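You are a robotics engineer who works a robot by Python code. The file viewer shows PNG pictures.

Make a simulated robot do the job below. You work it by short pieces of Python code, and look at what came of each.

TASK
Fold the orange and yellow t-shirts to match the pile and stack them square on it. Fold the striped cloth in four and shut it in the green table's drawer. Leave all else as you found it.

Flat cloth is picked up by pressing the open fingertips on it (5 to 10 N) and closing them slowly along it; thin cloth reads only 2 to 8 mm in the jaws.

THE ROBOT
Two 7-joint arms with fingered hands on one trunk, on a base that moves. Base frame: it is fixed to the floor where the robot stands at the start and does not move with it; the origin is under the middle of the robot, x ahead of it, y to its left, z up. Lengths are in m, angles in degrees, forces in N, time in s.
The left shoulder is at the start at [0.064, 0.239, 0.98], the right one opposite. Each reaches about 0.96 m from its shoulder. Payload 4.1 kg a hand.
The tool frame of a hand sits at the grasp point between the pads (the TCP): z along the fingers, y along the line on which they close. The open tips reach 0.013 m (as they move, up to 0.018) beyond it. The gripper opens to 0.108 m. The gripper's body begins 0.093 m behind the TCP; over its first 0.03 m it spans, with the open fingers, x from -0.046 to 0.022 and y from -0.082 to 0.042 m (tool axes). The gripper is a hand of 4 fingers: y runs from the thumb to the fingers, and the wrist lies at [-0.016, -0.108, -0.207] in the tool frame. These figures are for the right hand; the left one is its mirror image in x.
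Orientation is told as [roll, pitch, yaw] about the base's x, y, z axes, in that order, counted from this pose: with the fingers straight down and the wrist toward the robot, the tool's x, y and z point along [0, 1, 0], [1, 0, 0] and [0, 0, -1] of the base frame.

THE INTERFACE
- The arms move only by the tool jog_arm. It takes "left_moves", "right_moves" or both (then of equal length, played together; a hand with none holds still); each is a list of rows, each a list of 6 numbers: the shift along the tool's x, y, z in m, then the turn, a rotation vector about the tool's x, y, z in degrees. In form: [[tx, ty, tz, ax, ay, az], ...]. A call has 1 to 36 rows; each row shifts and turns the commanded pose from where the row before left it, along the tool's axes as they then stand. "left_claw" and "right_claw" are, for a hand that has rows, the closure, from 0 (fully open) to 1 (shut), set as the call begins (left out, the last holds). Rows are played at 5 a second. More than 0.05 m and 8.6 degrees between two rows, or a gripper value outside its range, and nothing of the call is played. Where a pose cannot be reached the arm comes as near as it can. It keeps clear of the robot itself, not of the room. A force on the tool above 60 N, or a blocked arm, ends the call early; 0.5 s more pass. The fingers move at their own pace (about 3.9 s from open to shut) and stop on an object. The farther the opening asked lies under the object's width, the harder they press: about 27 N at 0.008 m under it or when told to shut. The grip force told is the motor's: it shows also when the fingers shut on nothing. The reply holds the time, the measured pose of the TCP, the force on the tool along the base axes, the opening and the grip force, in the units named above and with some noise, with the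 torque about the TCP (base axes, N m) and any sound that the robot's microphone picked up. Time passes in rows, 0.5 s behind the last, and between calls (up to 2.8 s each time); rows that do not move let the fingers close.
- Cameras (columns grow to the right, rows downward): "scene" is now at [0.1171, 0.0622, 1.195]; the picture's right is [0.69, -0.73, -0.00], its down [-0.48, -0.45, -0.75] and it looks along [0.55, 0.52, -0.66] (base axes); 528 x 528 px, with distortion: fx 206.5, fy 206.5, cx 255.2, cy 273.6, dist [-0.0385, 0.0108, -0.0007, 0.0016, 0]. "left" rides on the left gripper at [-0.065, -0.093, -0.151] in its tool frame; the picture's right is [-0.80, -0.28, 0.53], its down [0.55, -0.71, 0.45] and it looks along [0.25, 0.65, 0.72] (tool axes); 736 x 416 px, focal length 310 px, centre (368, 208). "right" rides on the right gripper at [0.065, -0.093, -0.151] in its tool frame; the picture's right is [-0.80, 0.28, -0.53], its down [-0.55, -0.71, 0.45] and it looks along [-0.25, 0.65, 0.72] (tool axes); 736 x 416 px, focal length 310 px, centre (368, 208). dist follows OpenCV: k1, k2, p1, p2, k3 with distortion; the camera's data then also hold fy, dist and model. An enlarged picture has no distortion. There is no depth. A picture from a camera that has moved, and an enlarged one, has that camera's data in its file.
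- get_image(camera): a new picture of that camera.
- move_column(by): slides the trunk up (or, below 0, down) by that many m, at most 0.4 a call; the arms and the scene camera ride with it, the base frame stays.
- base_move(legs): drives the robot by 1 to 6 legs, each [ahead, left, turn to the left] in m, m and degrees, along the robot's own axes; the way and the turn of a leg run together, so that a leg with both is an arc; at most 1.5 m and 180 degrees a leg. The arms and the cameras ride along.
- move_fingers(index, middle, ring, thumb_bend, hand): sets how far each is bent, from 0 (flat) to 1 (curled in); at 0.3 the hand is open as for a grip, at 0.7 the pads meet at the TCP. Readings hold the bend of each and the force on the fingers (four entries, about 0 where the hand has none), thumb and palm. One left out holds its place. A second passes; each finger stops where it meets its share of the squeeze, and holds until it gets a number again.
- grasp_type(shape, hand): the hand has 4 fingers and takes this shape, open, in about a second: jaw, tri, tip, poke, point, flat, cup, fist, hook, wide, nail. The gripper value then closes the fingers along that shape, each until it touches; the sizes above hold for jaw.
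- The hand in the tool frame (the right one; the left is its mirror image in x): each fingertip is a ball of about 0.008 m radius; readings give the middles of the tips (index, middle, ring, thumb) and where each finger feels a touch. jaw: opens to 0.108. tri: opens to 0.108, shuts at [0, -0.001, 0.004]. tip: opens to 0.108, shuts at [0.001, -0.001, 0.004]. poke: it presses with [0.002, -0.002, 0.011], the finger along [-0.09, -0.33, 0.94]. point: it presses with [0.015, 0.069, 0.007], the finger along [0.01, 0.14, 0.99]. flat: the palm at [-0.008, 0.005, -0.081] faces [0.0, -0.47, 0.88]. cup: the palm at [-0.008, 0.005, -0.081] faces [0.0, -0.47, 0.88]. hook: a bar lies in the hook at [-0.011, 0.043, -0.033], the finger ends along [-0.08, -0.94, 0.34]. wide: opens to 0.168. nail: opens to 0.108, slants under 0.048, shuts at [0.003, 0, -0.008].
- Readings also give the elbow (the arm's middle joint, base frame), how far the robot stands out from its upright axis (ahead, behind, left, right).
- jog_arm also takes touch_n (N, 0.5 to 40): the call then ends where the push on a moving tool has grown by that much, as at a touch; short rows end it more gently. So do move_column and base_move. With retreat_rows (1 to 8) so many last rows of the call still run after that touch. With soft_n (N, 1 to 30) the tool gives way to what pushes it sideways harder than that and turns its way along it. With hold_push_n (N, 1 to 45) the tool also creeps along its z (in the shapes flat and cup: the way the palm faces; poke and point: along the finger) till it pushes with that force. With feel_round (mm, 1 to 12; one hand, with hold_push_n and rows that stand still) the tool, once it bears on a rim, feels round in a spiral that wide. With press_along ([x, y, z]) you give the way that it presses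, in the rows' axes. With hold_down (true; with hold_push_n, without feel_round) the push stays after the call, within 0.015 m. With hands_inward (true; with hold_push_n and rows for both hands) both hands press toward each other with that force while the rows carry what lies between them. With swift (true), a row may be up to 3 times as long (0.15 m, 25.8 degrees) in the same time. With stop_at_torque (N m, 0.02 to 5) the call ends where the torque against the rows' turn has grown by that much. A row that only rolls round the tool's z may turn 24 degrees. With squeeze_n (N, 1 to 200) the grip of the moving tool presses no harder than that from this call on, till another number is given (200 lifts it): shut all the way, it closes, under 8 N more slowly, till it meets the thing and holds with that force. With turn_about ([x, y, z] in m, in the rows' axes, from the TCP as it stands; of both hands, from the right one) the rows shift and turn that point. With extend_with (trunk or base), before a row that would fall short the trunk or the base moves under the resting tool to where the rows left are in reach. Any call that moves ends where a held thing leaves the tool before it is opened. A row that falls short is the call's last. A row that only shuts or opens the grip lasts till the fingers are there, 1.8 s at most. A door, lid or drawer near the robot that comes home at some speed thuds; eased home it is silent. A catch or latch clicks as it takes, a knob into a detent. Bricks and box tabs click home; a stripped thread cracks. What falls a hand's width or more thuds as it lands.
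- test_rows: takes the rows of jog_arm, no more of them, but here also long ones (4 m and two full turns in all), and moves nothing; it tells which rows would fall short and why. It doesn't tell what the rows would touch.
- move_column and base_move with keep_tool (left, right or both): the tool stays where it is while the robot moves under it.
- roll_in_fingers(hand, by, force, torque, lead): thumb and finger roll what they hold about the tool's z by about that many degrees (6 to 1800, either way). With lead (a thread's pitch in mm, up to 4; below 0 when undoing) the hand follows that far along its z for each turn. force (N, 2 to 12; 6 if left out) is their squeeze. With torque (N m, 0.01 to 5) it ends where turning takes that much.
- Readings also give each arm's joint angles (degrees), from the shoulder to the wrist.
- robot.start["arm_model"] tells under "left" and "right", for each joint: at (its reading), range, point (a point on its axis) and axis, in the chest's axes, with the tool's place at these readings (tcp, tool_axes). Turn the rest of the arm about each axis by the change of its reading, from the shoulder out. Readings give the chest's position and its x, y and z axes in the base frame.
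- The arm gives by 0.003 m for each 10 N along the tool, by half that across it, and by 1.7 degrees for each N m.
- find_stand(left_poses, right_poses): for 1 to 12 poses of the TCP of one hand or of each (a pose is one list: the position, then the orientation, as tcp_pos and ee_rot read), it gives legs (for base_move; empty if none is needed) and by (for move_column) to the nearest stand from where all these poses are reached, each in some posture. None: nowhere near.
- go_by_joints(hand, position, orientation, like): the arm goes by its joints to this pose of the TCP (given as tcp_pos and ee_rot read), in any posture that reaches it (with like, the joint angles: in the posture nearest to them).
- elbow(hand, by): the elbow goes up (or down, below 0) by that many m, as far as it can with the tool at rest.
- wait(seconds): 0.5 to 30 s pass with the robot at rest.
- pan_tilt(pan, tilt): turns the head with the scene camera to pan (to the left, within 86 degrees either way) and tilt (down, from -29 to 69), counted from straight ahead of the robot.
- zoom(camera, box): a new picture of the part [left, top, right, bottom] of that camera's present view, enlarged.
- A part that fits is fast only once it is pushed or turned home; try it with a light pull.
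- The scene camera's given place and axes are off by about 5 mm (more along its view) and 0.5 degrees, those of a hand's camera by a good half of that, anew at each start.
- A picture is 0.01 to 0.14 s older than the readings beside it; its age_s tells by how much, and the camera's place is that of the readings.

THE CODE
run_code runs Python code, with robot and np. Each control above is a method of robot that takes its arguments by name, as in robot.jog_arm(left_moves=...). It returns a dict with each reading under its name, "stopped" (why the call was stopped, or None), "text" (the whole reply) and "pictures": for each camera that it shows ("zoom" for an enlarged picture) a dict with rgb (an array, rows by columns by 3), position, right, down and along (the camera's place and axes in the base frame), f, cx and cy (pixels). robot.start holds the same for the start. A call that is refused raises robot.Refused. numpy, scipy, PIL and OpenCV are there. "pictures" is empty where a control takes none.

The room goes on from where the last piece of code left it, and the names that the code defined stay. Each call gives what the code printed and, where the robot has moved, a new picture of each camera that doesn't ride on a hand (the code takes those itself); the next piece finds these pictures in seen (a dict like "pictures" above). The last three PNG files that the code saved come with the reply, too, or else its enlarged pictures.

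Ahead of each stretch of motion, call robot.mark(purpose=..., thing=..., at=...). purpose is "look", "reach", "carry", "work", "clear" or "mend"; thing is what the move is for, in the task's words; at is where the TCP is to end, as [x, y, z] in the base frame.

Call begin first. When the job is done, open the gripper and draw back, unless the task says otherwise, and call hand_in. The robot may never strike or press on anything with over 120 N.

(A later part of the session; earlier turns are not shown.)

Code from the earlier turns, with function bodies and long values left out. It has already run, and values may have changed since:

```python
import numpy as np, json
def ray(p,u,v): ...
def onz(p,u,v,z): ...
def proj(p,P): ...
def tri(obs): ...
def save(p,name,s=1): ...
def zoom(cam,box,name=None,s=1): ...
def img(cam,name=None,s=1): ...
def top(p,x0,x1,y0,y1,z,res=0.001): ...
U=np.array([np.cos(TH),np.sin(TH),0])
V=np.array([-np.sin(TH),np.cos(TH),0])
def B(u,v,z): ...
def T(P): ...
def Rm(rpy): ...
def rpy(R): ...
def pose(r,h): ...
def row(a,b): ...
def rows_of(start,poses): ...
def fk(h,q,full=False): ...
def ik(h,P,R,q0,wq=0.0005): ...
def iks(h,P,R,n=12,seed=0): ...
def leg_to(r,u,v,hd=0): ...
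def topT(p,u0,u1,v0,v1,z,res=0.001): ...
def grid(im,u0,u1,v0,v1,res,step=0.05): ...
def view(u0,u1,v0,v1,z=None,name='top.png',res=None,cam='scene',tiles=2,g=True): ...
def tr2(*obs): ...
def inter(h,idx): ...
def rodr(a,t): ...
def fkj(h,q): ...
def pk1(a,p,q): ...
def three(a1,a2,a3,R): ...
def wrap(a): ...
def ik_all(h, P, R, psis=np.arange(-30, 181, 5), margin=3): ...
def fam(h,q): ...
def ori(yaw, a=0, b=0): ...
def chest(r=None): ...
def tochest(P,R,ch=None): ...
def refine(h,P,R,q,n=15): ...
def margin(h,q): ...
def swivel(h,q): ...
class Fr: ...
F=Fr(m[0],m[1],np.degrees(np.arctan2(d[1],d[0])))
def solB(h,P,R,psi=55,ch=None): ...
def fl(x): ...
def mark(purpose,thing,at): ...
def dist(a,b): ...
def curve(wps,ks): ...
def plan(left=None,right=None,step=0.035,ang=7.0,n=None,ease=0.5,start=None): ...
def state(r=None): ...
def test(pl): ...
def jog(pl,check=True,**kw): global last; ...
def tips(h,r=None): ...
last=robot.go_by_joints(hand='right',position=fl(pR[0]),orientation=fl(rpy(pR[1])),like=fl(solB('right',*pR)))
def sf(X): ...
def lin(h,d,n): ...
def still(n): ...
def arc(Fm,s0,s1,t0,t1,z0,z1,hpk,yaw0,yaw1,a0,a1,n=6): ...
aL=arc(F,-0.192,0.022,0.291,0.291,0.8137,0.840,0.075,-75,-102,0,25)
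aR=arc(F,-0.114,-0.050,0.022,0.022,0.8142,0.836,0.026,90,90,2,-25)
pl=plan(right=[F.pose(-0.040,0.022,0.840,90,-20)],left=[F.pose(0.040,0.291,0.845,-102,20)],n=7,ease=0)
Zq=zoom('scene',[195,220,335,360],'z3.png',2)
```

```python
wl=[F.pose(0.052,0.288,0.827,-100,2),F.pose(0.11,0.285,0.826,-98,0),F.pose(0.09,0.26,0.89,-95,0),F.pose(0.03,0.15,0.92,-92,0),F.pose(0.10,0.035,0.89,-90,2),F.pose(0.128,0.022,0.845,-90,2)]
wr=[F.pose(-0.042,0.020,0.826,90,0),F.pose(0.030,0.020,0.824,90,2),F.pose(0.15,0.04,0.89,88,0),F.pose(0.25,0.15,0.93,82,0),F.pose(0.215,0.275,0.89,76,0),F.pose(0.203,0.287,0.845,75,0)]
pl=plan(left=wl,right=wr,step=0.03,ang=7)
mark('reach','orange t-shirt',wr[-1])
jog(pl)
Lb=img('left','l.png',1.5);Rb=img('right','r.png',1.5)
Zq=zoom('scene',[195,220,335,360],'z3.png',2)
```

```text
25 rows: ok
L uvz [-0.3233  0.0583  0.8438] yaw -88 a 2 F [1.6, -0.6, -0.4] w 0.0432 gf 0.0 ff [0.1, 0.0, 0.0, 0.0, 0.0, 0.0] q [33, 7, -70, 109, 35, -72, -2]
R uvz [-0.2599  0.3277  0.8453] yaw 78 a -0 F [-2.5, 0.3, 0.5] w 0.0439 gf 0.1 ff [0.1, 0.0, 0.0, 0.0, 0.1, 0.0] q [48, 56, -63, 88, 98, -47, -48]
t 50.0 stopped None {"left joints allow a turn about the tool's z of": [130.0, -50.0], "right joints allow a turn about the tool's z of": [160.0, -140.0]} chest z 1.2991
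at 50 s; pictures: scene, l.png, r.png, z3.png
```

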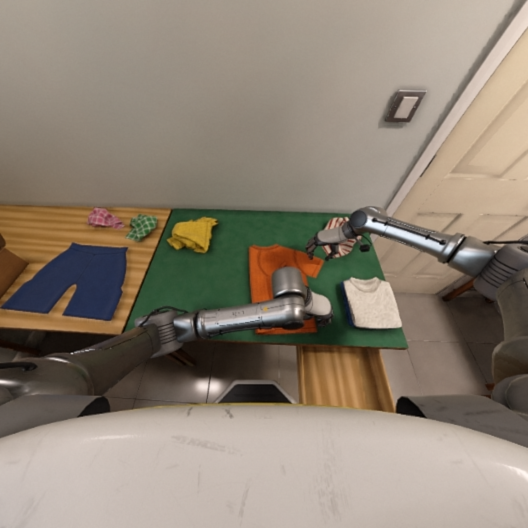

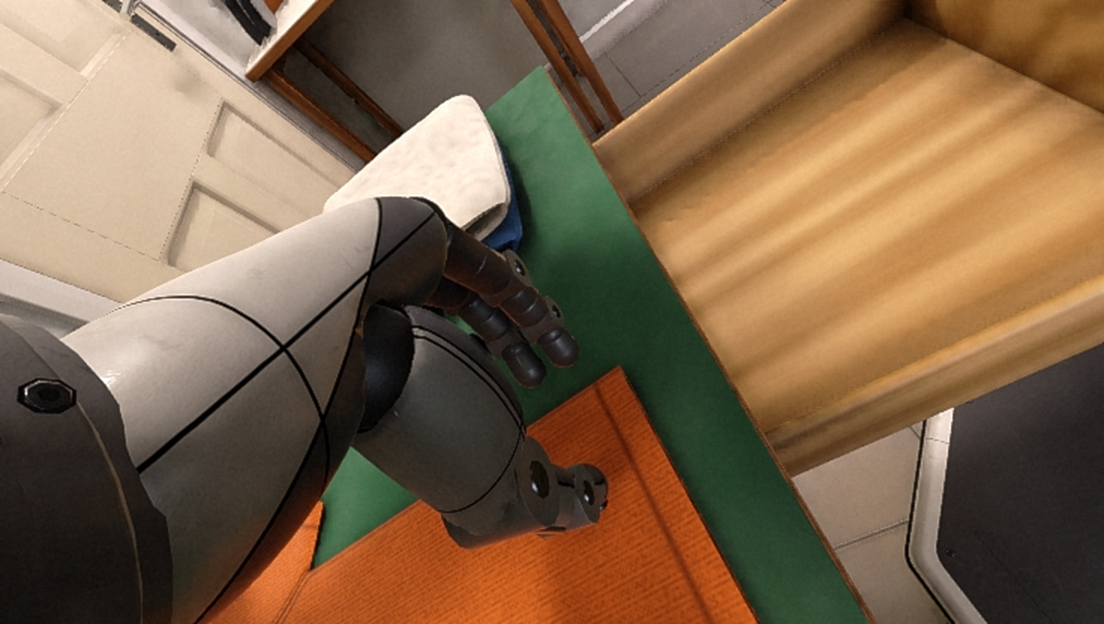

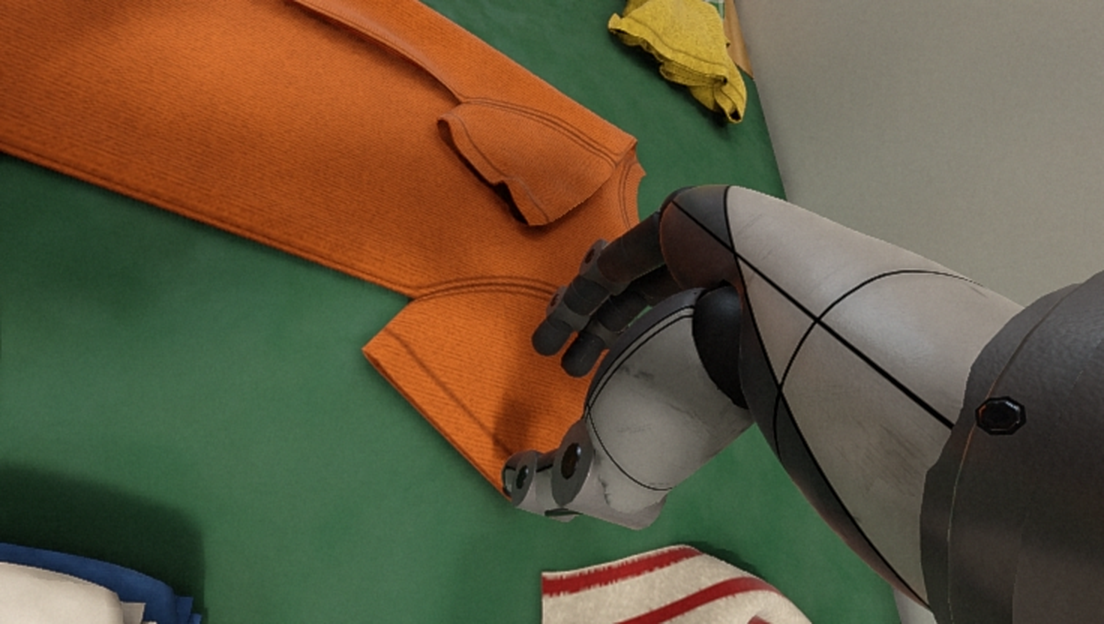

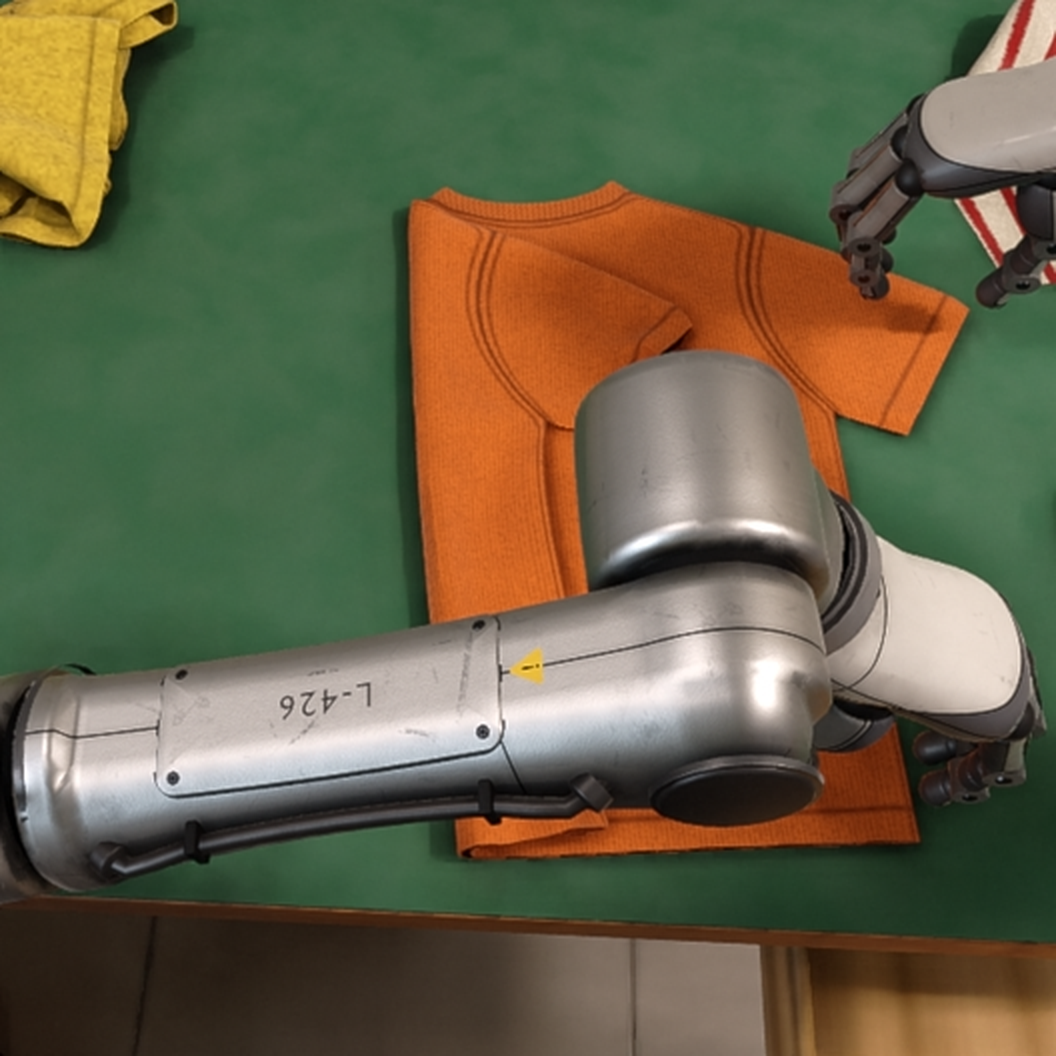

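```python
zz=0.803
print([sf(onz(Lb,u/1.5,v/1.5,zz)) for u,v in [(620,366),(530,428),(757,620)]])
print([sf(onz(Rb,u/1.5,v/1.5,zz)) for u,v in [(362,350),(503,495),(412,299),(541,573)]])
print([sf(onz(Rb,u/1.5,v/1.5,0.808)) for u,v in [(636,140),(530,225),(438,121),(420,0)]])
print([sf(onz(Zq,u/2,v/2,0.805)) for u,v in [(457,855),(428,620),(919,842),(612,181),(445,187),(692,327)]])
for h in ('left','right'): print(h,[np.r_[F.inv(*t[:2]),t[2]].round(4).tolist() for t in tips(h)])
```

```text
[array([0.1497, 0.0013, 0.803 ]), array([0.1472, 0.0577, 0.803 ]), array([ 0.0403, -0.0016,  0.803 ])]
[array([0.1833, 0.2191, 0.803 ]), array([0.2293, 0.2937, 0.803 ]), array([0.1501, 0.2331, 0.803 ]), array([0.257 , 0.3159, 0.803 ])]
[array([-0.0863,  0.3794,  0.808 ]), array([0.0727, 0.2875, 0.808 ]), array([0.0262, 0.2176, 0.808 ]), array([-0.0853,  0.1798,  0.808 ])]
[array([-0.0576, -0.0054,  0.805 ]), array([-0.0711,  0.1108,  0.805 ]), array([ 0.1511, -0.0007,  0.805 ]), array([0.0371, 0.3972, 0.805 ]), array([-0.0623,  0.3932,  0.805 ]), array([0.0749, 0.289 , 0.805 ])]
left [[0.1546, 0.0129, 0.8387], [0.1559, 0.0306, 0.8388], [0.1559, 0.0477, 0.8427], [0.0958, 0.0224, 0.842]]
right [[0.1715, 0.2871, 0.8409], [0.1771, 0.3026, 0.8413], [0.181, 0.3209, 0.8453], [0.232, 0.2812, 0.8432]]
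at 50 s; pictures: none, as the robot has not moved
```

```python
def pinch(shift,push=6,rows=None,settle=4):
    # shift: hand -> way of the TCP along tool y while the fingers shut
    jog({h+'_moves':still(settle) for h in shift},check=False,hold_push_n=push)
    w=max(last[h+'_gripper_width'] for h in shift);n=max(2,int(round(w/0.0056))-1)
    jog({h+'_moves':[[0,s/n,0,0,0,0]]*n+still(rows or 4) for h,s in shift.items()},check=False,hold_push_n=push,**{h+'_claw':1 for h in shift})
gl=F.pose(0.136,0.020,0.8175,-90,2);gr=F.pose(0.211,0.287,0.8175,75,0)
jog(plan(left=[gl],right=[gr],n=4),left_claw=0.72,right_claw=0.72)
mark('work','orange t-shirt',F.P(0.2,0.29,0.813))
pinch(dict(left=-0.011,right=0.011))
print(sf(pose(last,'left')[0]),sf(pose(last,'right')[0]))
zoom('right',[280,200,460,380],'z2.png',1.5)
zoom('left',[280,200,460,380],'z1.png',1.5)
```

```text
4 rows: ok
L uvz [-0.3129  0.0581  0.8175] yaw -87 a 2 F [0.9, -1.7, -1.0] w 0.0317 gf 0.1 ff [0.1, 0.1, 0.0, 0.0, 0.0, 0.0] q [32, 6, -71, 104, 33, -69, -3]
R uvz [-0.2517  0.3282  0.8177] yaw 78 a -0 F [0.2, 1.4, -0.1] w 0.0307 gf 0.1 ff [0.0, 0.0, 0.0, 0.0, 0.0, 0.1] q [46, 54, -62, 84, 99, -47, -53]
t 51.8 stopped None {"left joints allow a turn about the tool's z of": [110.0, -50.0], "right joints allow a turn about the tool's z of": [170.0, -140.0]} chest z 1.2991
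L uvz [-0.3125  0.0578  0.813 ] yaw -87 a 2 F [1.2, 0.4, 7.4] w 0.0322 gf 0.1 ff [6.4, 0.0, 0.1, 0.0, 0.0, 0.0] q [31, 6, -71, 103, 33, -68, -3]
R uvz [-0.2525  0.3287  0.8135] yaw 78 a -0 F [-2.3, 1.5, 6.3] w 0.0307 gf 0.0 ff [0.0, 0.0, 0.1, 0.1, 0.4, 0.0] q [46, 53, -62, 83, 100, -47, -54]
t 52.8 stopped None {'left_mean force': [1.57, -0.32, 2.01], 'left_touch': [[-0.013, 0.0213, 0.0132], None, None, None], 'right_mean force': [-1.24, 1.51, 1.91], 'right_touch': [None, None, None, [0.0027, -0.027, 0.0129]], "left joints allow a turn about the tool's z of": [110.0, -50.0], "right joints allow a turn about the tool's z of": [180.0, -130.0]} chest z 1.2994
L uvz [-0.3246  0.0575  0.8137] yaw -87 a 2 F [0.4, -0.3, 5.0] w 0.0 gf 26.6 ff [0.1, 0.1, 0.0, 0.0, 0.0, 0.0] q [31, 7, -71, 105, 33, -69, -3]
R uvz [-0.262   0.3312  0.8144] yaw 78 a -0 F [0.3, 0.5, 3.9] w 0.0 gf 26.9 ff [0.1, 0.0, 0.0, 0.0, 0.1, 0.0] q [46, 52, -62, 83, 98, -47, -52]
t 55.1 stopped None {'left_mean force': [1.88, 0.42, 6.57], 'right_mean force': [-1.07, 0.32, 5.75], "left joints allow a turn about the tool's z of": [120.0, -60.0], "right joints allow a turn about the tool's z of": [180.0, -130.0]} chest z 1.299
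[0.1248 0.0202 0.8137] [0.2011 0.2904 0.8144]
at 55 s; pictures: scene, z2.png, z1.png
```

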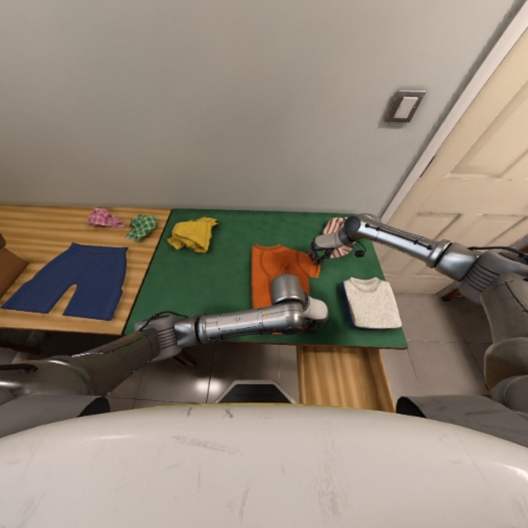

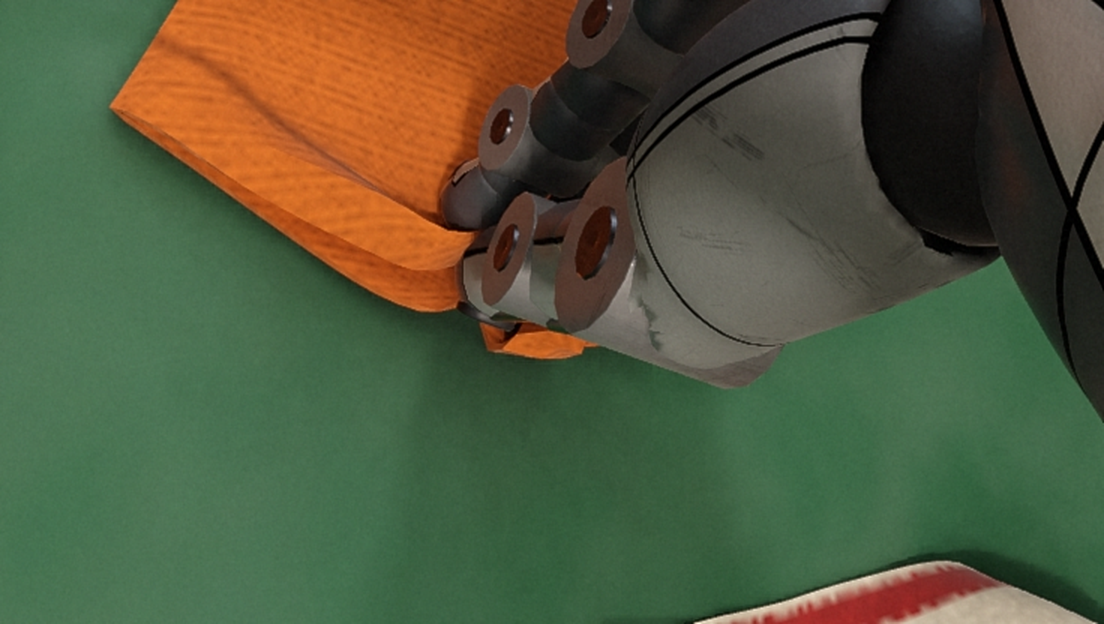

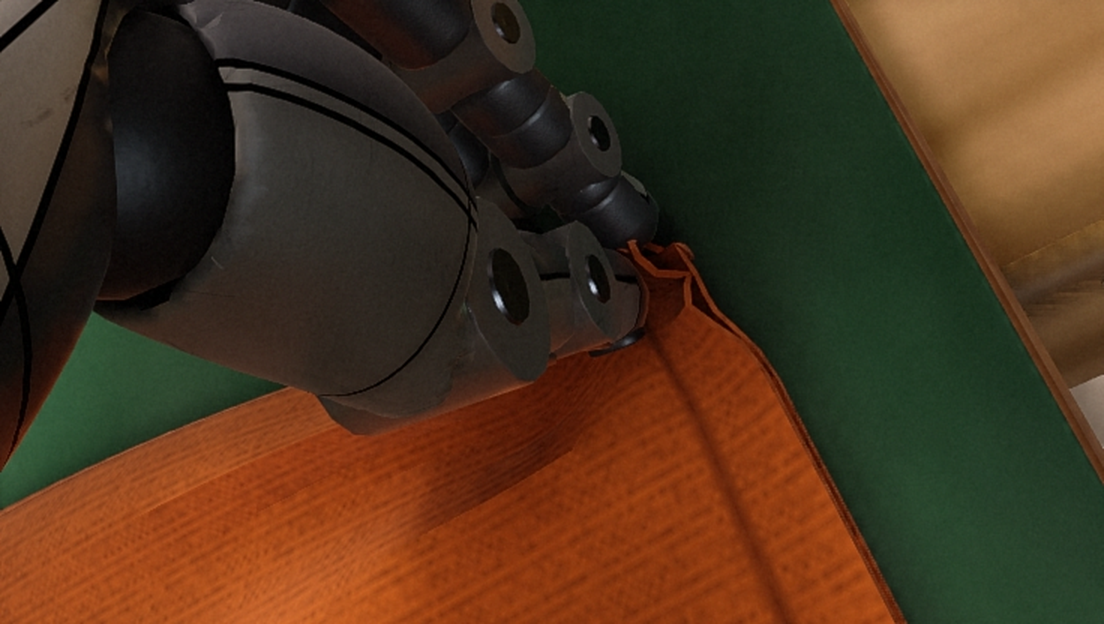

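```python
aR=arc(F,0.201,-0.033,0.290,0.290,0.8144,0.843,0.078,75,102,0,25)
aL=arc(F,0.125,0.060,0.020,0.020,0.8137,0.831,0.024,-90,-90,2,-28)
pl=plan(left=aL,right=aR,step=0.022,ang=5)
mark('work','orange t-shirt',aR[-1])
jog(pl)
zoom('left',[280,200,460,380],'z1.png',1.5)
Rb=img('right','r.png',1.5)
Zq=zoom('scene',[195,220,335,360],'z3.png',2)
```

```text
17 rows: ok
L uvz [-0.3884  0.0547  0.8284] yaw -87 a -28 F [1.5, 0.1, 0.9] w 0.0 gf 27.4 ff [0.1, 0.0, 0.1, 0.0, 0.0, 0.1] q [21, 27, -65, 115, 52, -35, -25]
R uvz [-0.4961  0.3182  0.84  ] yaw 105 a 25 F [0.4, 0.8, -2.0] w 0.0 gf 26.8 ff [0.0, 0.0, 0.0, 0.0, 0.0, 0.0] q [67, 23, -80, 76, 80, -66, -38]
t 60.1 stopped None {"left joints allow a turn about the tool's z of": [280.0, -60.0], "right joints allow a turn about the tool's z of": [100.0, -40.0]} chest z 1.2994
at 60 s; pictures: scene, z1.png, r.png, z3.png
```

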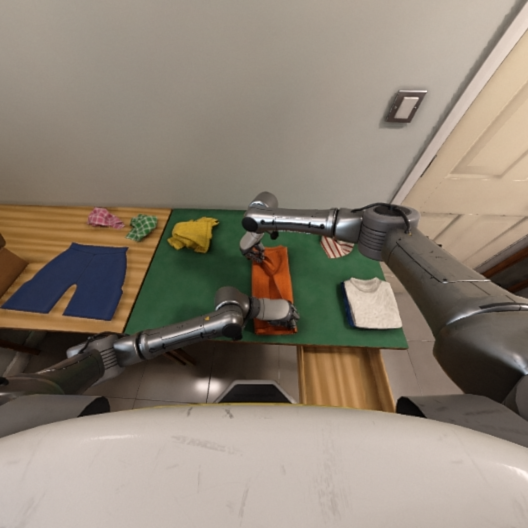

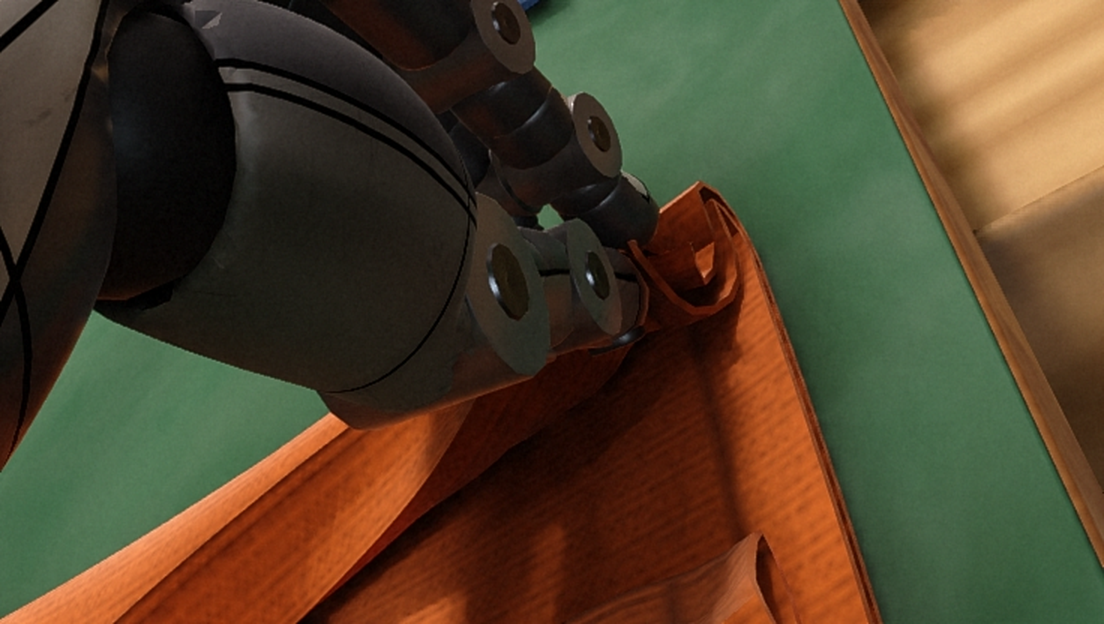

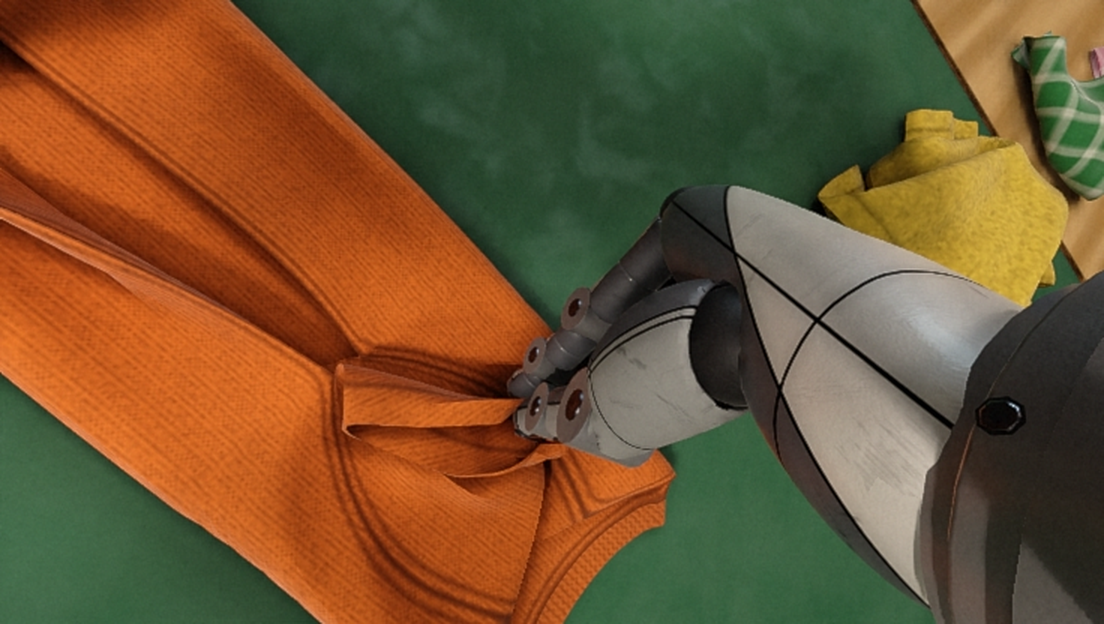

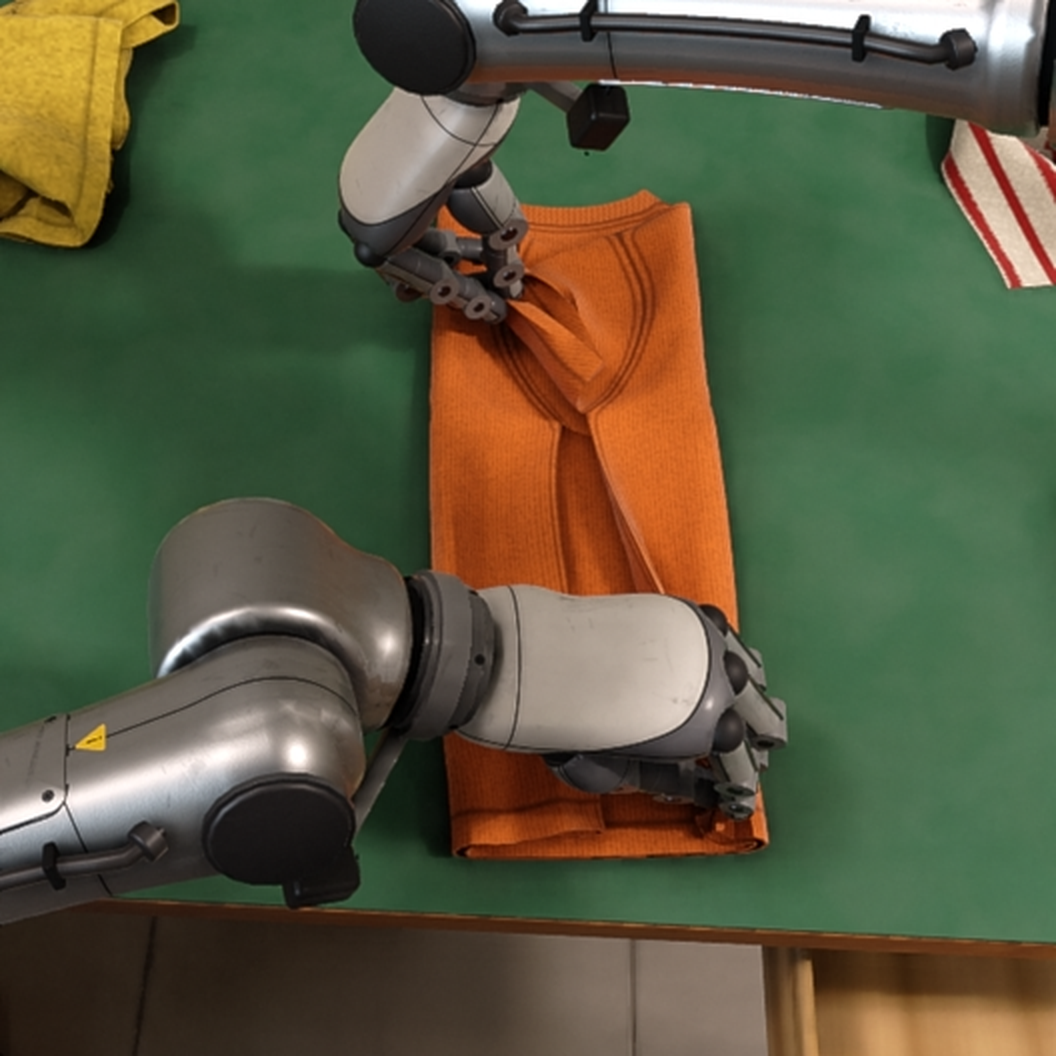

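```python
for u,v in [(433,320),(430,420),(432,560),(452,850),(691,205),(702,320),(716,420),(733,560),(768,845),(643,190)]:
    print((u,v),sf(onz(Zq,u/2,v/2,0.805)))
print([sf(onz(Rb,u/1.5,v/1.5,0.806)) for u,v in [(675,478),(662,450),(230,0),(450,230),(0,375),(320,620)]])
```

```text
(433, 320) [-0.0705  0.2952  0.805 ]
(430, 420) [-0.0719  0.2286  0.805 ]
(432, 560) [-0.0706  0.1444  0.805 ]
(452, 850) [-0.0612 -0.0027  0.805 ]
(691, 205) [0.0811 0.3788 0.805 ]
(702, 320) [0.0796 0.2944 0.805 ]
(716, 420) [0.0808 0.2278 0.805 ]
(733, 560) [0.081  0.1437 0.805 ]
(768, 845) [ 0.0815 -0.0012  0.805 ]
(643, 190) [0.0537 0.3907 0.805 ]
[array([-0.0608,  0.3799,  0.806 ]), array([-0.0662,  0.3644,  0.806 ]), array([-0.066 ,  0.0847,  0.806 ]), array([-0.0658,  0.2111,  0.806 ]), array([0.0817, 0.1503, 0.806 ]), array([0.0808, 0.2878, 0.806 ])]
at 60 s; pictures: none, as the robot has not moved
```

```python
mark('work','orange t-shirt',F.P(-0.014,0.29,0.84))
jog(plan(right=[F.pose(-0.012,0.290,0.846,102,28)],left=[F.pose(0.070,0.020,0.830,-90,-30)],n=3),check=False)
mark('clear','orange t-shirt',F.P(-0.03,0.29,0.85))
jog(plan(right=[F.pose(-0.030,0.290,0.850,102,22)],left=[F.pose(0.050,0.020,0.836,-90,-20)],n=7,ease=0),check=False,left_claw=0.65,right_claw=0.65)
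zoom('left',[280,200,460,380],'z1.png',1.5)
Rb=img('right','r.png',1.5)
Zq=zoom('scene',[195,220,335,360],'z3.png',2)
```

```text
L uvz [-0.3794  0.0542  0.8304] yaw -87 a -30 F [1.3, 0.7, -0.5] w 0.0 gf 27.1 ff [0.0, 0.1, 0.0, 0.0, 0.0, 0.1] q [21, 26, -66, 115, 54, -33, -26]
R uvz [-0.4747  0.3196  0.8461] yaw 105 a 28 F [-0.3, 2.3, -0.6] w 0.0 gf 27.1 ff [0.1, 0.0, 0.1, 0.0, 0.0, 0.1] q [67, 25, -81, 79, 79, -68, -36]
t 61.3 stopped None {"left joints allow a turn about the tool's z of": [280.0, -60.0], "right joints allow a turn about the tool's z of": [100.0, -50.0]} chest z 1.2994
L uvz [-0.3987  0.0537  0.8359] yaw -87 a -20 F [1.4, -0.2, -0.6] w 0.0382 gf 0.1 ff [0.0, 0.1, 0.0, 0.0, 0.2, 0.1] q [21, 26, -64, 118, 45, -46, -18]
R uvz [-0.4926  0.3195  0.85  ] yaw 105 a 22 F [1.1, 1.1, -2.0] w 0.0386 gf 0.0 ff [0.0, 0.0, 0.1, 0.1, 0.1, 0.1] q [66, 25, -78, 79, 81, -65, -38]
t 63.3 stopped None {"left joints allow a turn about the tool's z of": [280.0, -70.0], "right joints allow a turn about the tool's z of": [100.0, -50.0]} chest z 1.2993
at 63 s; pictures: scene, z1.png, r.png, z3.png
```

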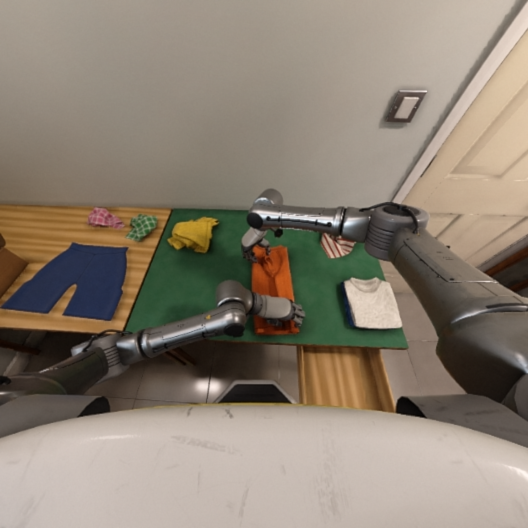

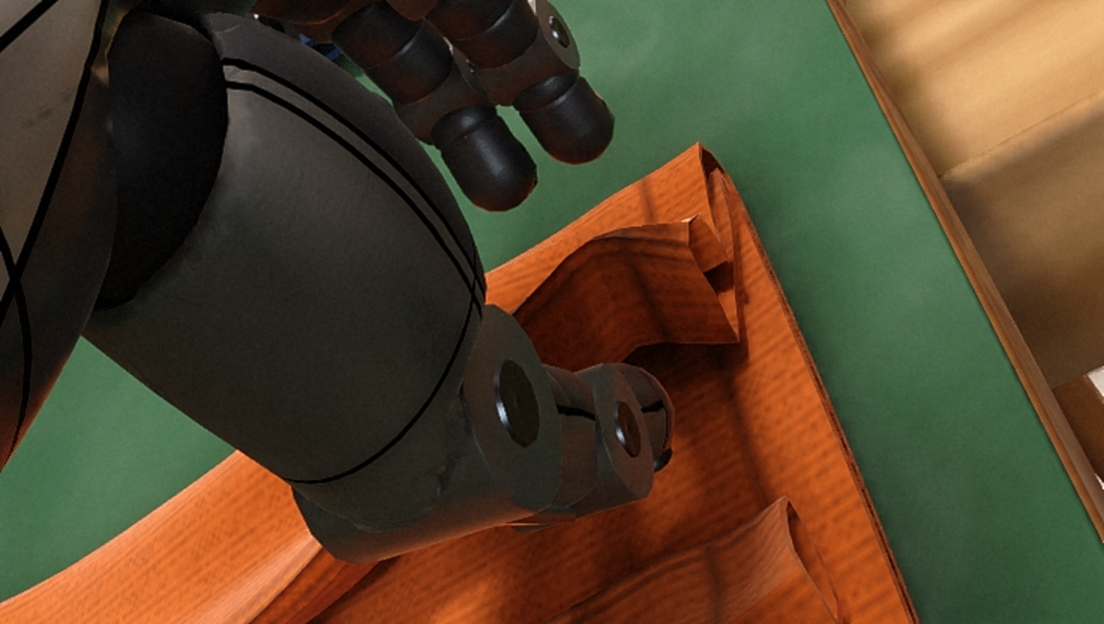

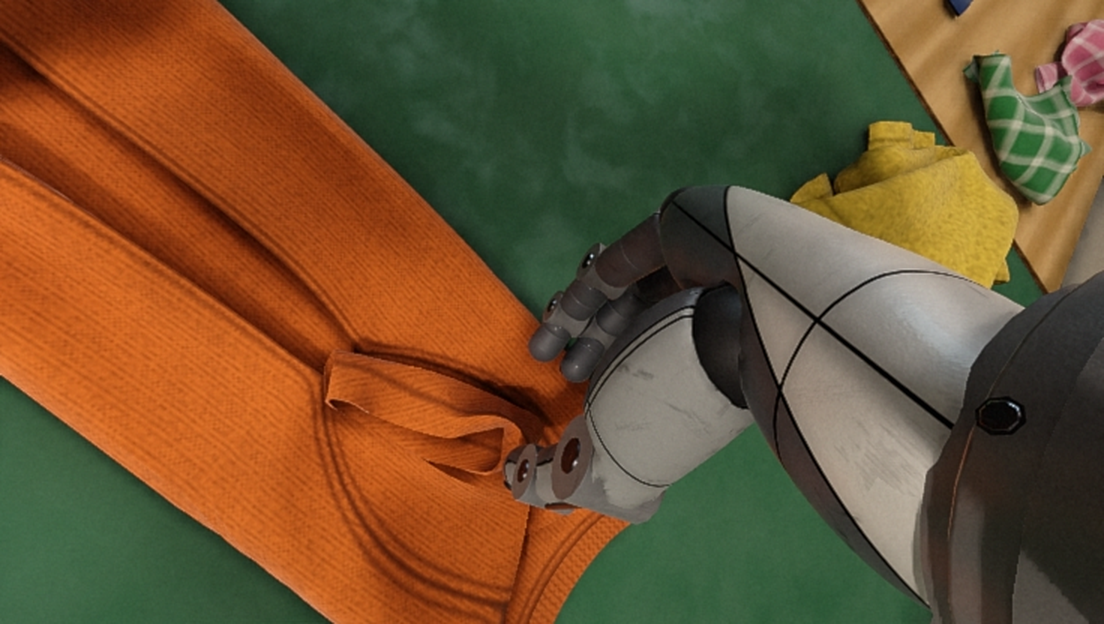

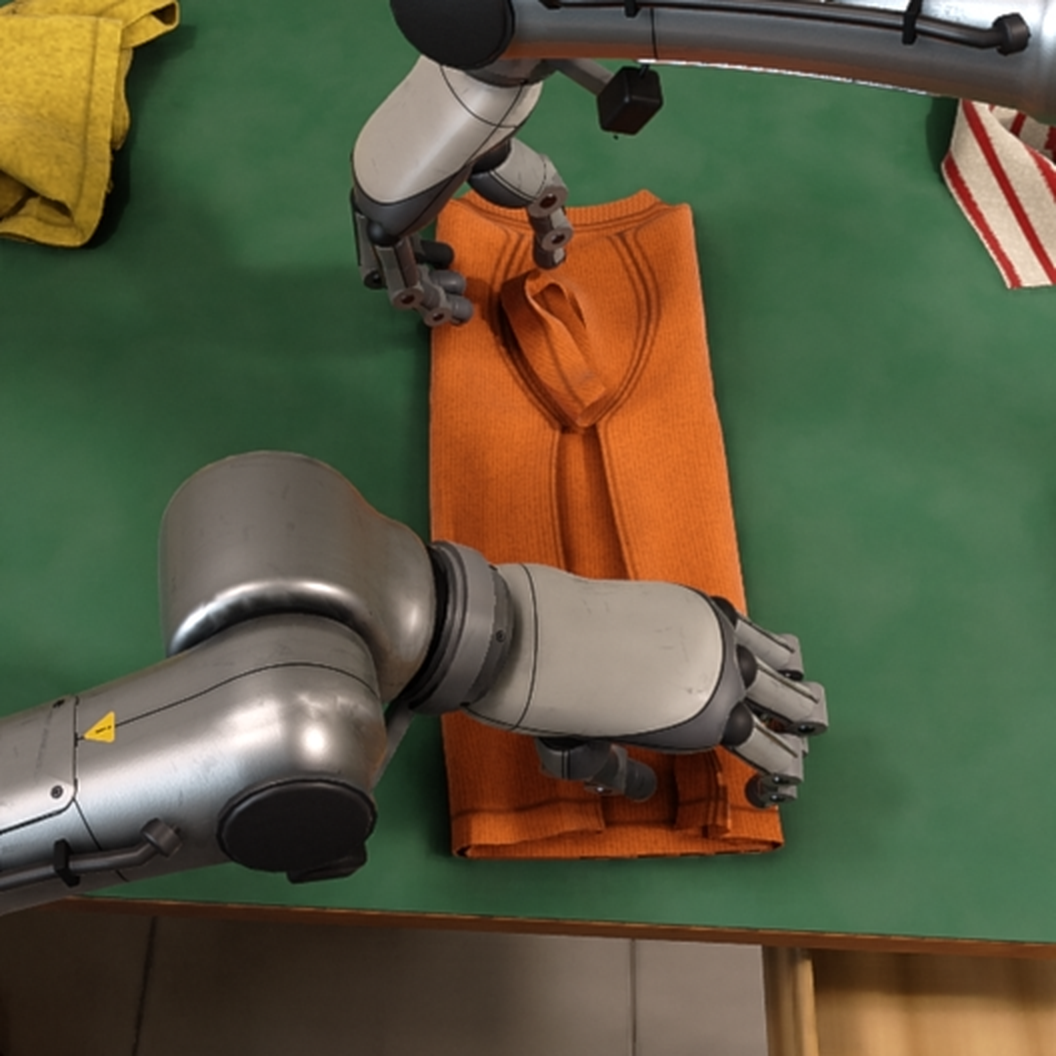

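```python
print([sf(onz(Zq,u/2,v/2,0.805)) for u,v in [(452,850),(465,857),(770,853),(784,845),(600,856),(440,210),(691,205),(471,191),(643,190),(560,207)]])
Rt=ori(0,0,10);print('z axis with b=+10 (u,v,w):',Rt[:,2]@U,Rt[:,2]@V)
hl=F.pose(-0.041,0.013,0.845,-18,-1.5,-8);hr=F.pose(0.068,0.014,0.845,18,-1.5,8)
wl=[F.pose(0.022,0.020,0.829,-90,0),F.pose(-0.012,0.020,0.830,-90,2),F.pose(-0.06,0.020,0.875,-70,0,-2),F.pose(-0.075,0.016,0.89,-45,0,-5),F.pose(-0.06,0.014,0.875,-25,-1,-8),hl]
wr=[F.pose(-0.040,0.275,0.836,104,2),F.pose(-0.085,0.268,0.834,104,0),F.pose(-0.04,0.23,0.90,85,0,2),F.pose(0.07,0.13,0.92,55,0,5),F.pose(0.085,0.03,0.885,28,-1,8),hr]
pl=plan(left=wl,right=wr,step=0.033,ang=7.5)
test(pl)
```

```text
[array([-0.0612, -0.0028,  0.805 ]), array([-0.0553, -0.006 ,  0.805 ]), array([ 0.082 , -0.0049,  0.805 ]), array([ 0.0887, -0.0013,  0.805 ]), array([ 0.0054, -0.0058,  0.805 ]), array([-0.0666,  0.3756,  0.805 ]), array([0.0811, 0.3787, 0.805 ]), array([-0.0482,  0.3903,  0.805 ]), array([0.0537, 0.3906, 0.805 ]), array([0.004 , 0.3776, 0.805 ])]
z axis with b=+10 (u,v,w): -0.17364817766693036 3.727001066642484e-18
19 rows: ok
at 63 s; pictures: scene
```

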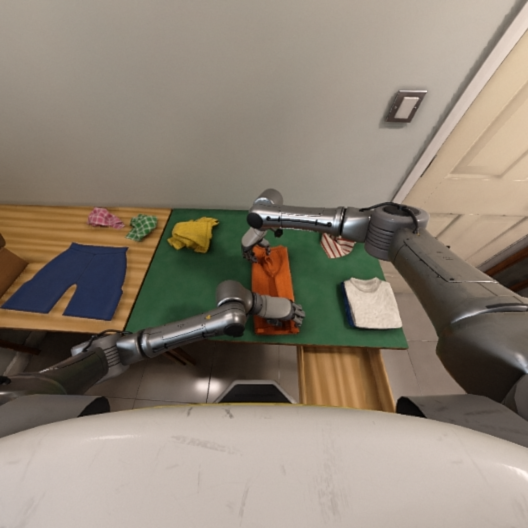

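```python
def chain(**w):
    return test({h+'_moves':rows_of(pose(last,h),p_) for h,p_ in w.items()})
def sarc(Fm,s0,s1,t0,t1,z0,z1,hpk,yaw0,yaw1,a0,a1,b0=0,b1=0,n=6):
    out=[]
    for k in range(1,n+1):
        x=k/n
        out.append(Fm.pose(s0+(s1-s0)*x,t0+(t1-t0)*x,z0+(z1-z0)*x+hpk*np.sin(np.pi*x),yaw0+(yaw1-yaw0)*x,a0+(a1-a0)*x,b0+(b1-b0)*x))
    return out
fL=sarc(F,-0.037,-0.046,0.027,0.355,0.815,0.85,0.095,-18,-8,-1.5,30,-8,-14);fR=sarc(F,0.064,0.056,0.027,0.355,0.815,0.85,0.095,18,8,-1.5,30,8,14)
ok=chain(left=wl+[F.pose(-0.037,0.027,0.815,-18,-1.5,-8)]+fL,right=wr+[F.pose(0.064,0.027,0.815,18,-1.5,8)]+fR)
if ok:
    mark('reach','orange t-shirt',hr)
    jog(pl,left_claw=0.65,right_claw=0.65)
    Lb=img('left','l.png',1.5);Rb=img('right','r.png',1.5)
    Zq=zoom('scene',[195,220,335,360],'z3.png',2)
```

```text
13 rows: ok
19 rows: ok
L uvz [-0.4905  0.0427  0.8449] yaw -15 a -2 F [2.0, -0.9, -0.2] w 0.0382 gf 0.1 ff [0.0, 0.0, 0.1, 0.1, 0.1, 0.0] q [-2, 14, -61, 126, -17, -80, 45]
R uvz [-0.3801  0.0477  0.8456] yaw 21 a -2 F [-0.9, 0.7, 1.1] w 0.0386 gf 0.1 ff [0.0, 0.1, 0.0, 0.1, 0.1, 0.0] q [1, 45, -60, 137, -5, -67, 58]
t 68.4 stopped None {"left joints allow a turn about the tool's z of": [340.0, -40.0], "right joints allow a turn about the tool's z of": [50.0, -100.0]} chest z 1.2993
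at 68 s; pictures: scene, l.png, r.png, z3.png
```

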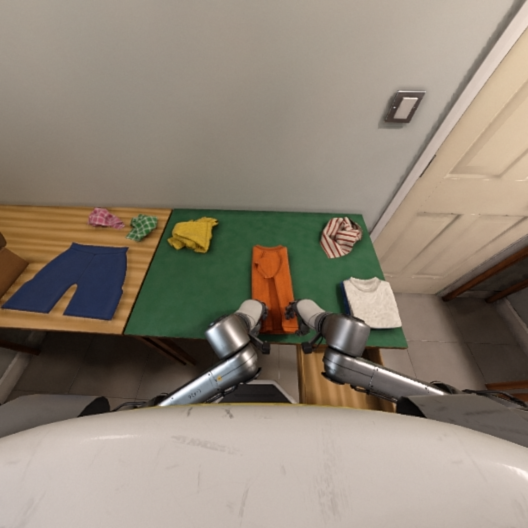

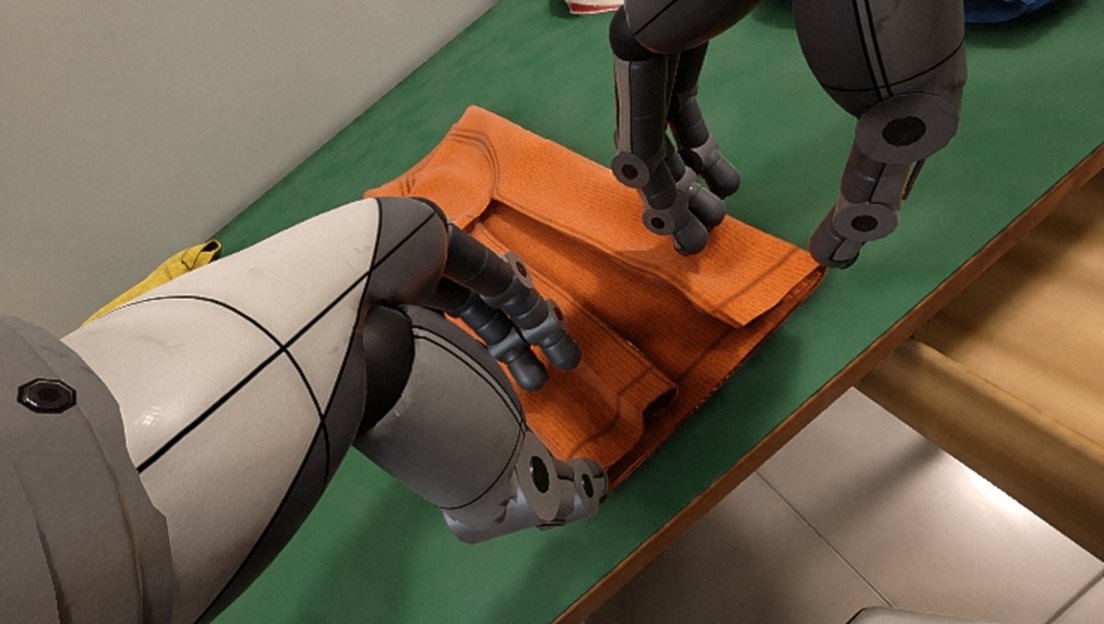

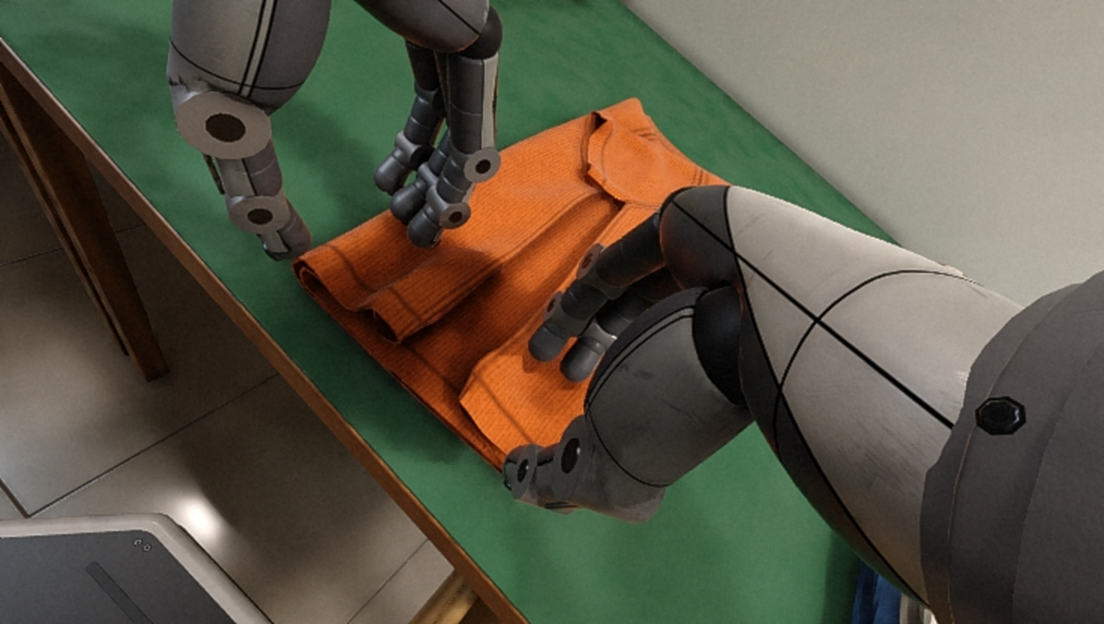

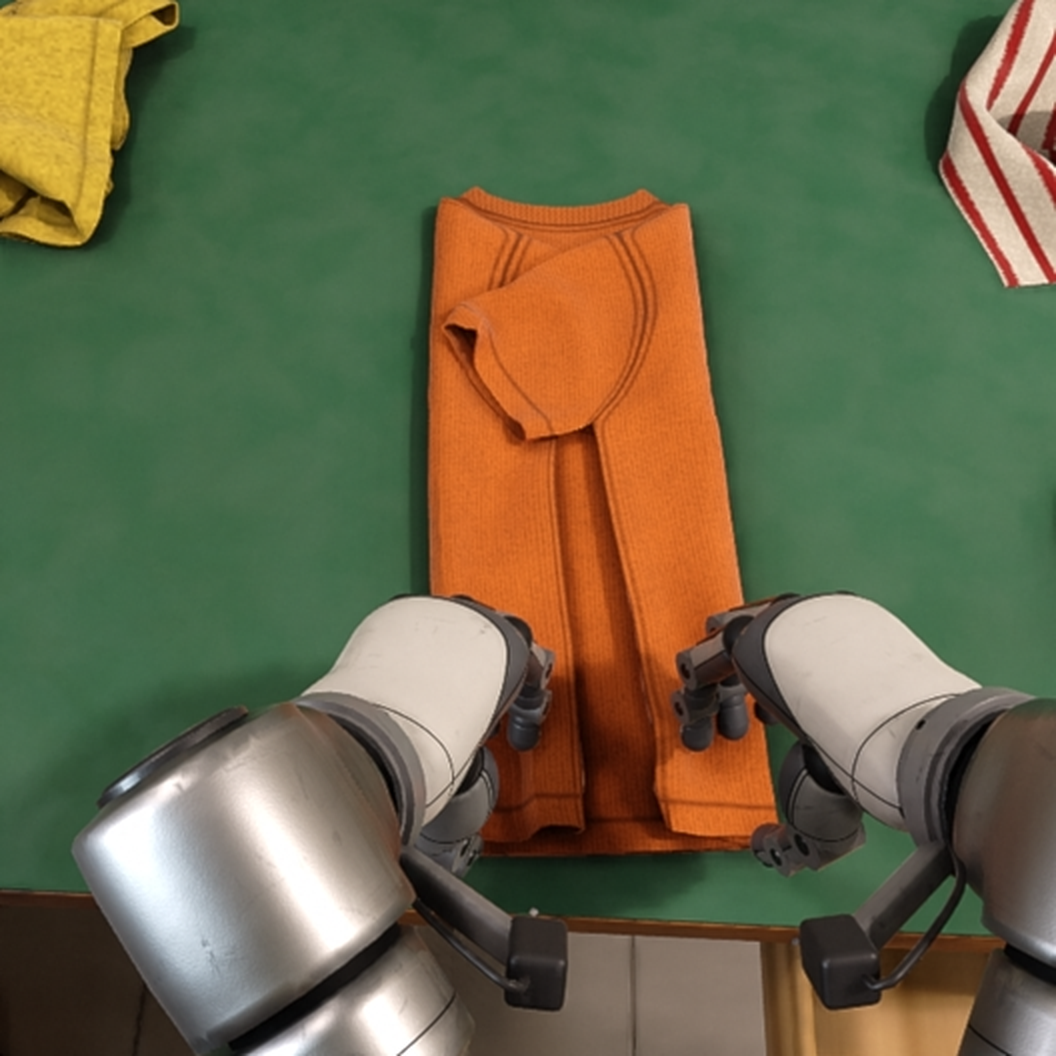

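```python
X,e=tri([(Lb,743/1.5,327/1.5),(Rb,459/1.5,400/1.5)]);print(sf(X),e)
print([sf(onz(Lb,u/1.5,v/1.5,0.801)) for u,v in [(615,485),(700,403),(818,284)]],[sf(onz(Rb,u/1.5,v/1.5,0.801)) for u,v in [(305,290),(400,380),(500,470)]])
gl=F.pose(-0.033,0.012,0.821,-16,-1.5,-6);gr=F.pose(0.059,0.012,0.821,16,-1.5,6)
fL=sarc(F,-0.030,-0.041,0.025,0.355,0.816,0.85,0.095,-16,-8,-1.5,30,-6,-14);fR=sarc(F,0.056,0.046,0.025,0.355,0.816,0.85,0.095,16,8,-1.5,30,6,14)
if chain(left=[gl]+fL,right=[gr]+fR):
    jog(plan(left=[gl],right=[gr],n=3))
    mark('work','orange t-shirt',F.P(0.056,0.025,0.815))
    pinch(dict(left=0.014,right=0.014),push=7,settle=5)
    print(sf(pose(last,'left')[0]),sf(pose(last,'right')[0]))
    Lb=img('left','l.png',1.5);Rb=img('right','r.png',1.5)
```

```text
[0.0398 0.0017 0.8172] [np.float64(0.002787779752909162), np.float64(0.0027877797529094472)]
[array([-0.0471, -0.0056,  0.801 ]), array([ 0.0048, -0.0054,  0.801 ]), array([ 0.0821, -0.0034,  0.801 ])] [array([-0.0488,  0.0001,  0.801 ]), array([0.0129, 0.0004, 0.801 ]), array([0.074 , 0.0023, 0.801 ])]
7 rows: ok
3 rows: ok
L uvz [-0.4817  0.0406  0.8214] yaw -13 a -1 F [0.7, -1.3, 0.4] w 0.0382 gf 0.1 ff [0.0, 0.0, 0.0, 0.0, 0.0, 0.1] q [-3, 12, -62, 121, -21, -78, 47]
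R uvz [-0.3904  0.0461  0.8212] yaw 19 a -1 F [-0.4, 1.4, 1.3] w 0.0386 gf 0.0 ff [0.0, 0.0, 0.0, 0.1, 0.0, 0.0] q [0, 41, -61, 133, -10, -68, 59]
t 69.5 stopped None {"left joints allow a turn about the tool's z of": [340.0, -30.0], "right joints allow a turn about the tool's z of": [30.0, -110.0]} chest z 1.2994
L uvz [-0.481   0.0419  0.816 ] yaw -13 a -2 F [-0.3, 0.4, 5.7] w 0.0377 gf 0.1 ff [0.0, 0.0, 0.0, 0.0, 0.1, 0.0] q [-4, 12, -62, 120, -21, -77, 48]
R uvz [-0.3909  0.0458  0.8159] yaw 19 a -2 F [0.1, 1.7, 3.4] w 0.0389 gf 0.0 ff [0.0, 0.0, 0.0, 0.0, 0.0, 0.1] q [-1, 41, -61, 132, -11, -67, 59]
t 70.9 stopped None {'left_mean force': [0.44, 0.12, 3.02], 'right_mean force': [0.02, 1.35, 1.89], "left joints allow a turn about the tool's z of": [340.0, -30.0], "right joints allow a turn about the tool's z of": [30.0, -110.0]} chest z 1.2995
L uvz [-0.4779  0.0544  0.8156] yaw -13 a -2 F [2.1, -1.9, 5.8] w 0.0 gf 26.9 ff [0.0, 0.1, 0.0, 0.0, 0.0, 0.1] q [-2, 11, -61, 119, -20, -77, 47]
R uvz [-0.3962  0.0593  0.8158] yaw 19 a -2 F [-2.0, 1.5, 8.1] w 0.0 gf 27.6 ff [0.0, 0.0, 0.0, 0.0, 0.0, 0.0] q [1, 40, -61, 131, -9, -68, 59]
t 73.4 stopped None {'left_mean force': [1.67, -0.97, 7.5], 'right_mean force': [-1.63, 2.61, 7.79], "left joints allow a turn about the tool's z of": [270.0, -20.0], "right joints allow a turn about the tool's z of": [20.0, -100.0]} chest z 1.2994
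[-0.0285  0.0248  0.8156] [0.0533 0.0256 0.8158]
at 73 s; pictures: scene, l.png, r.png
```

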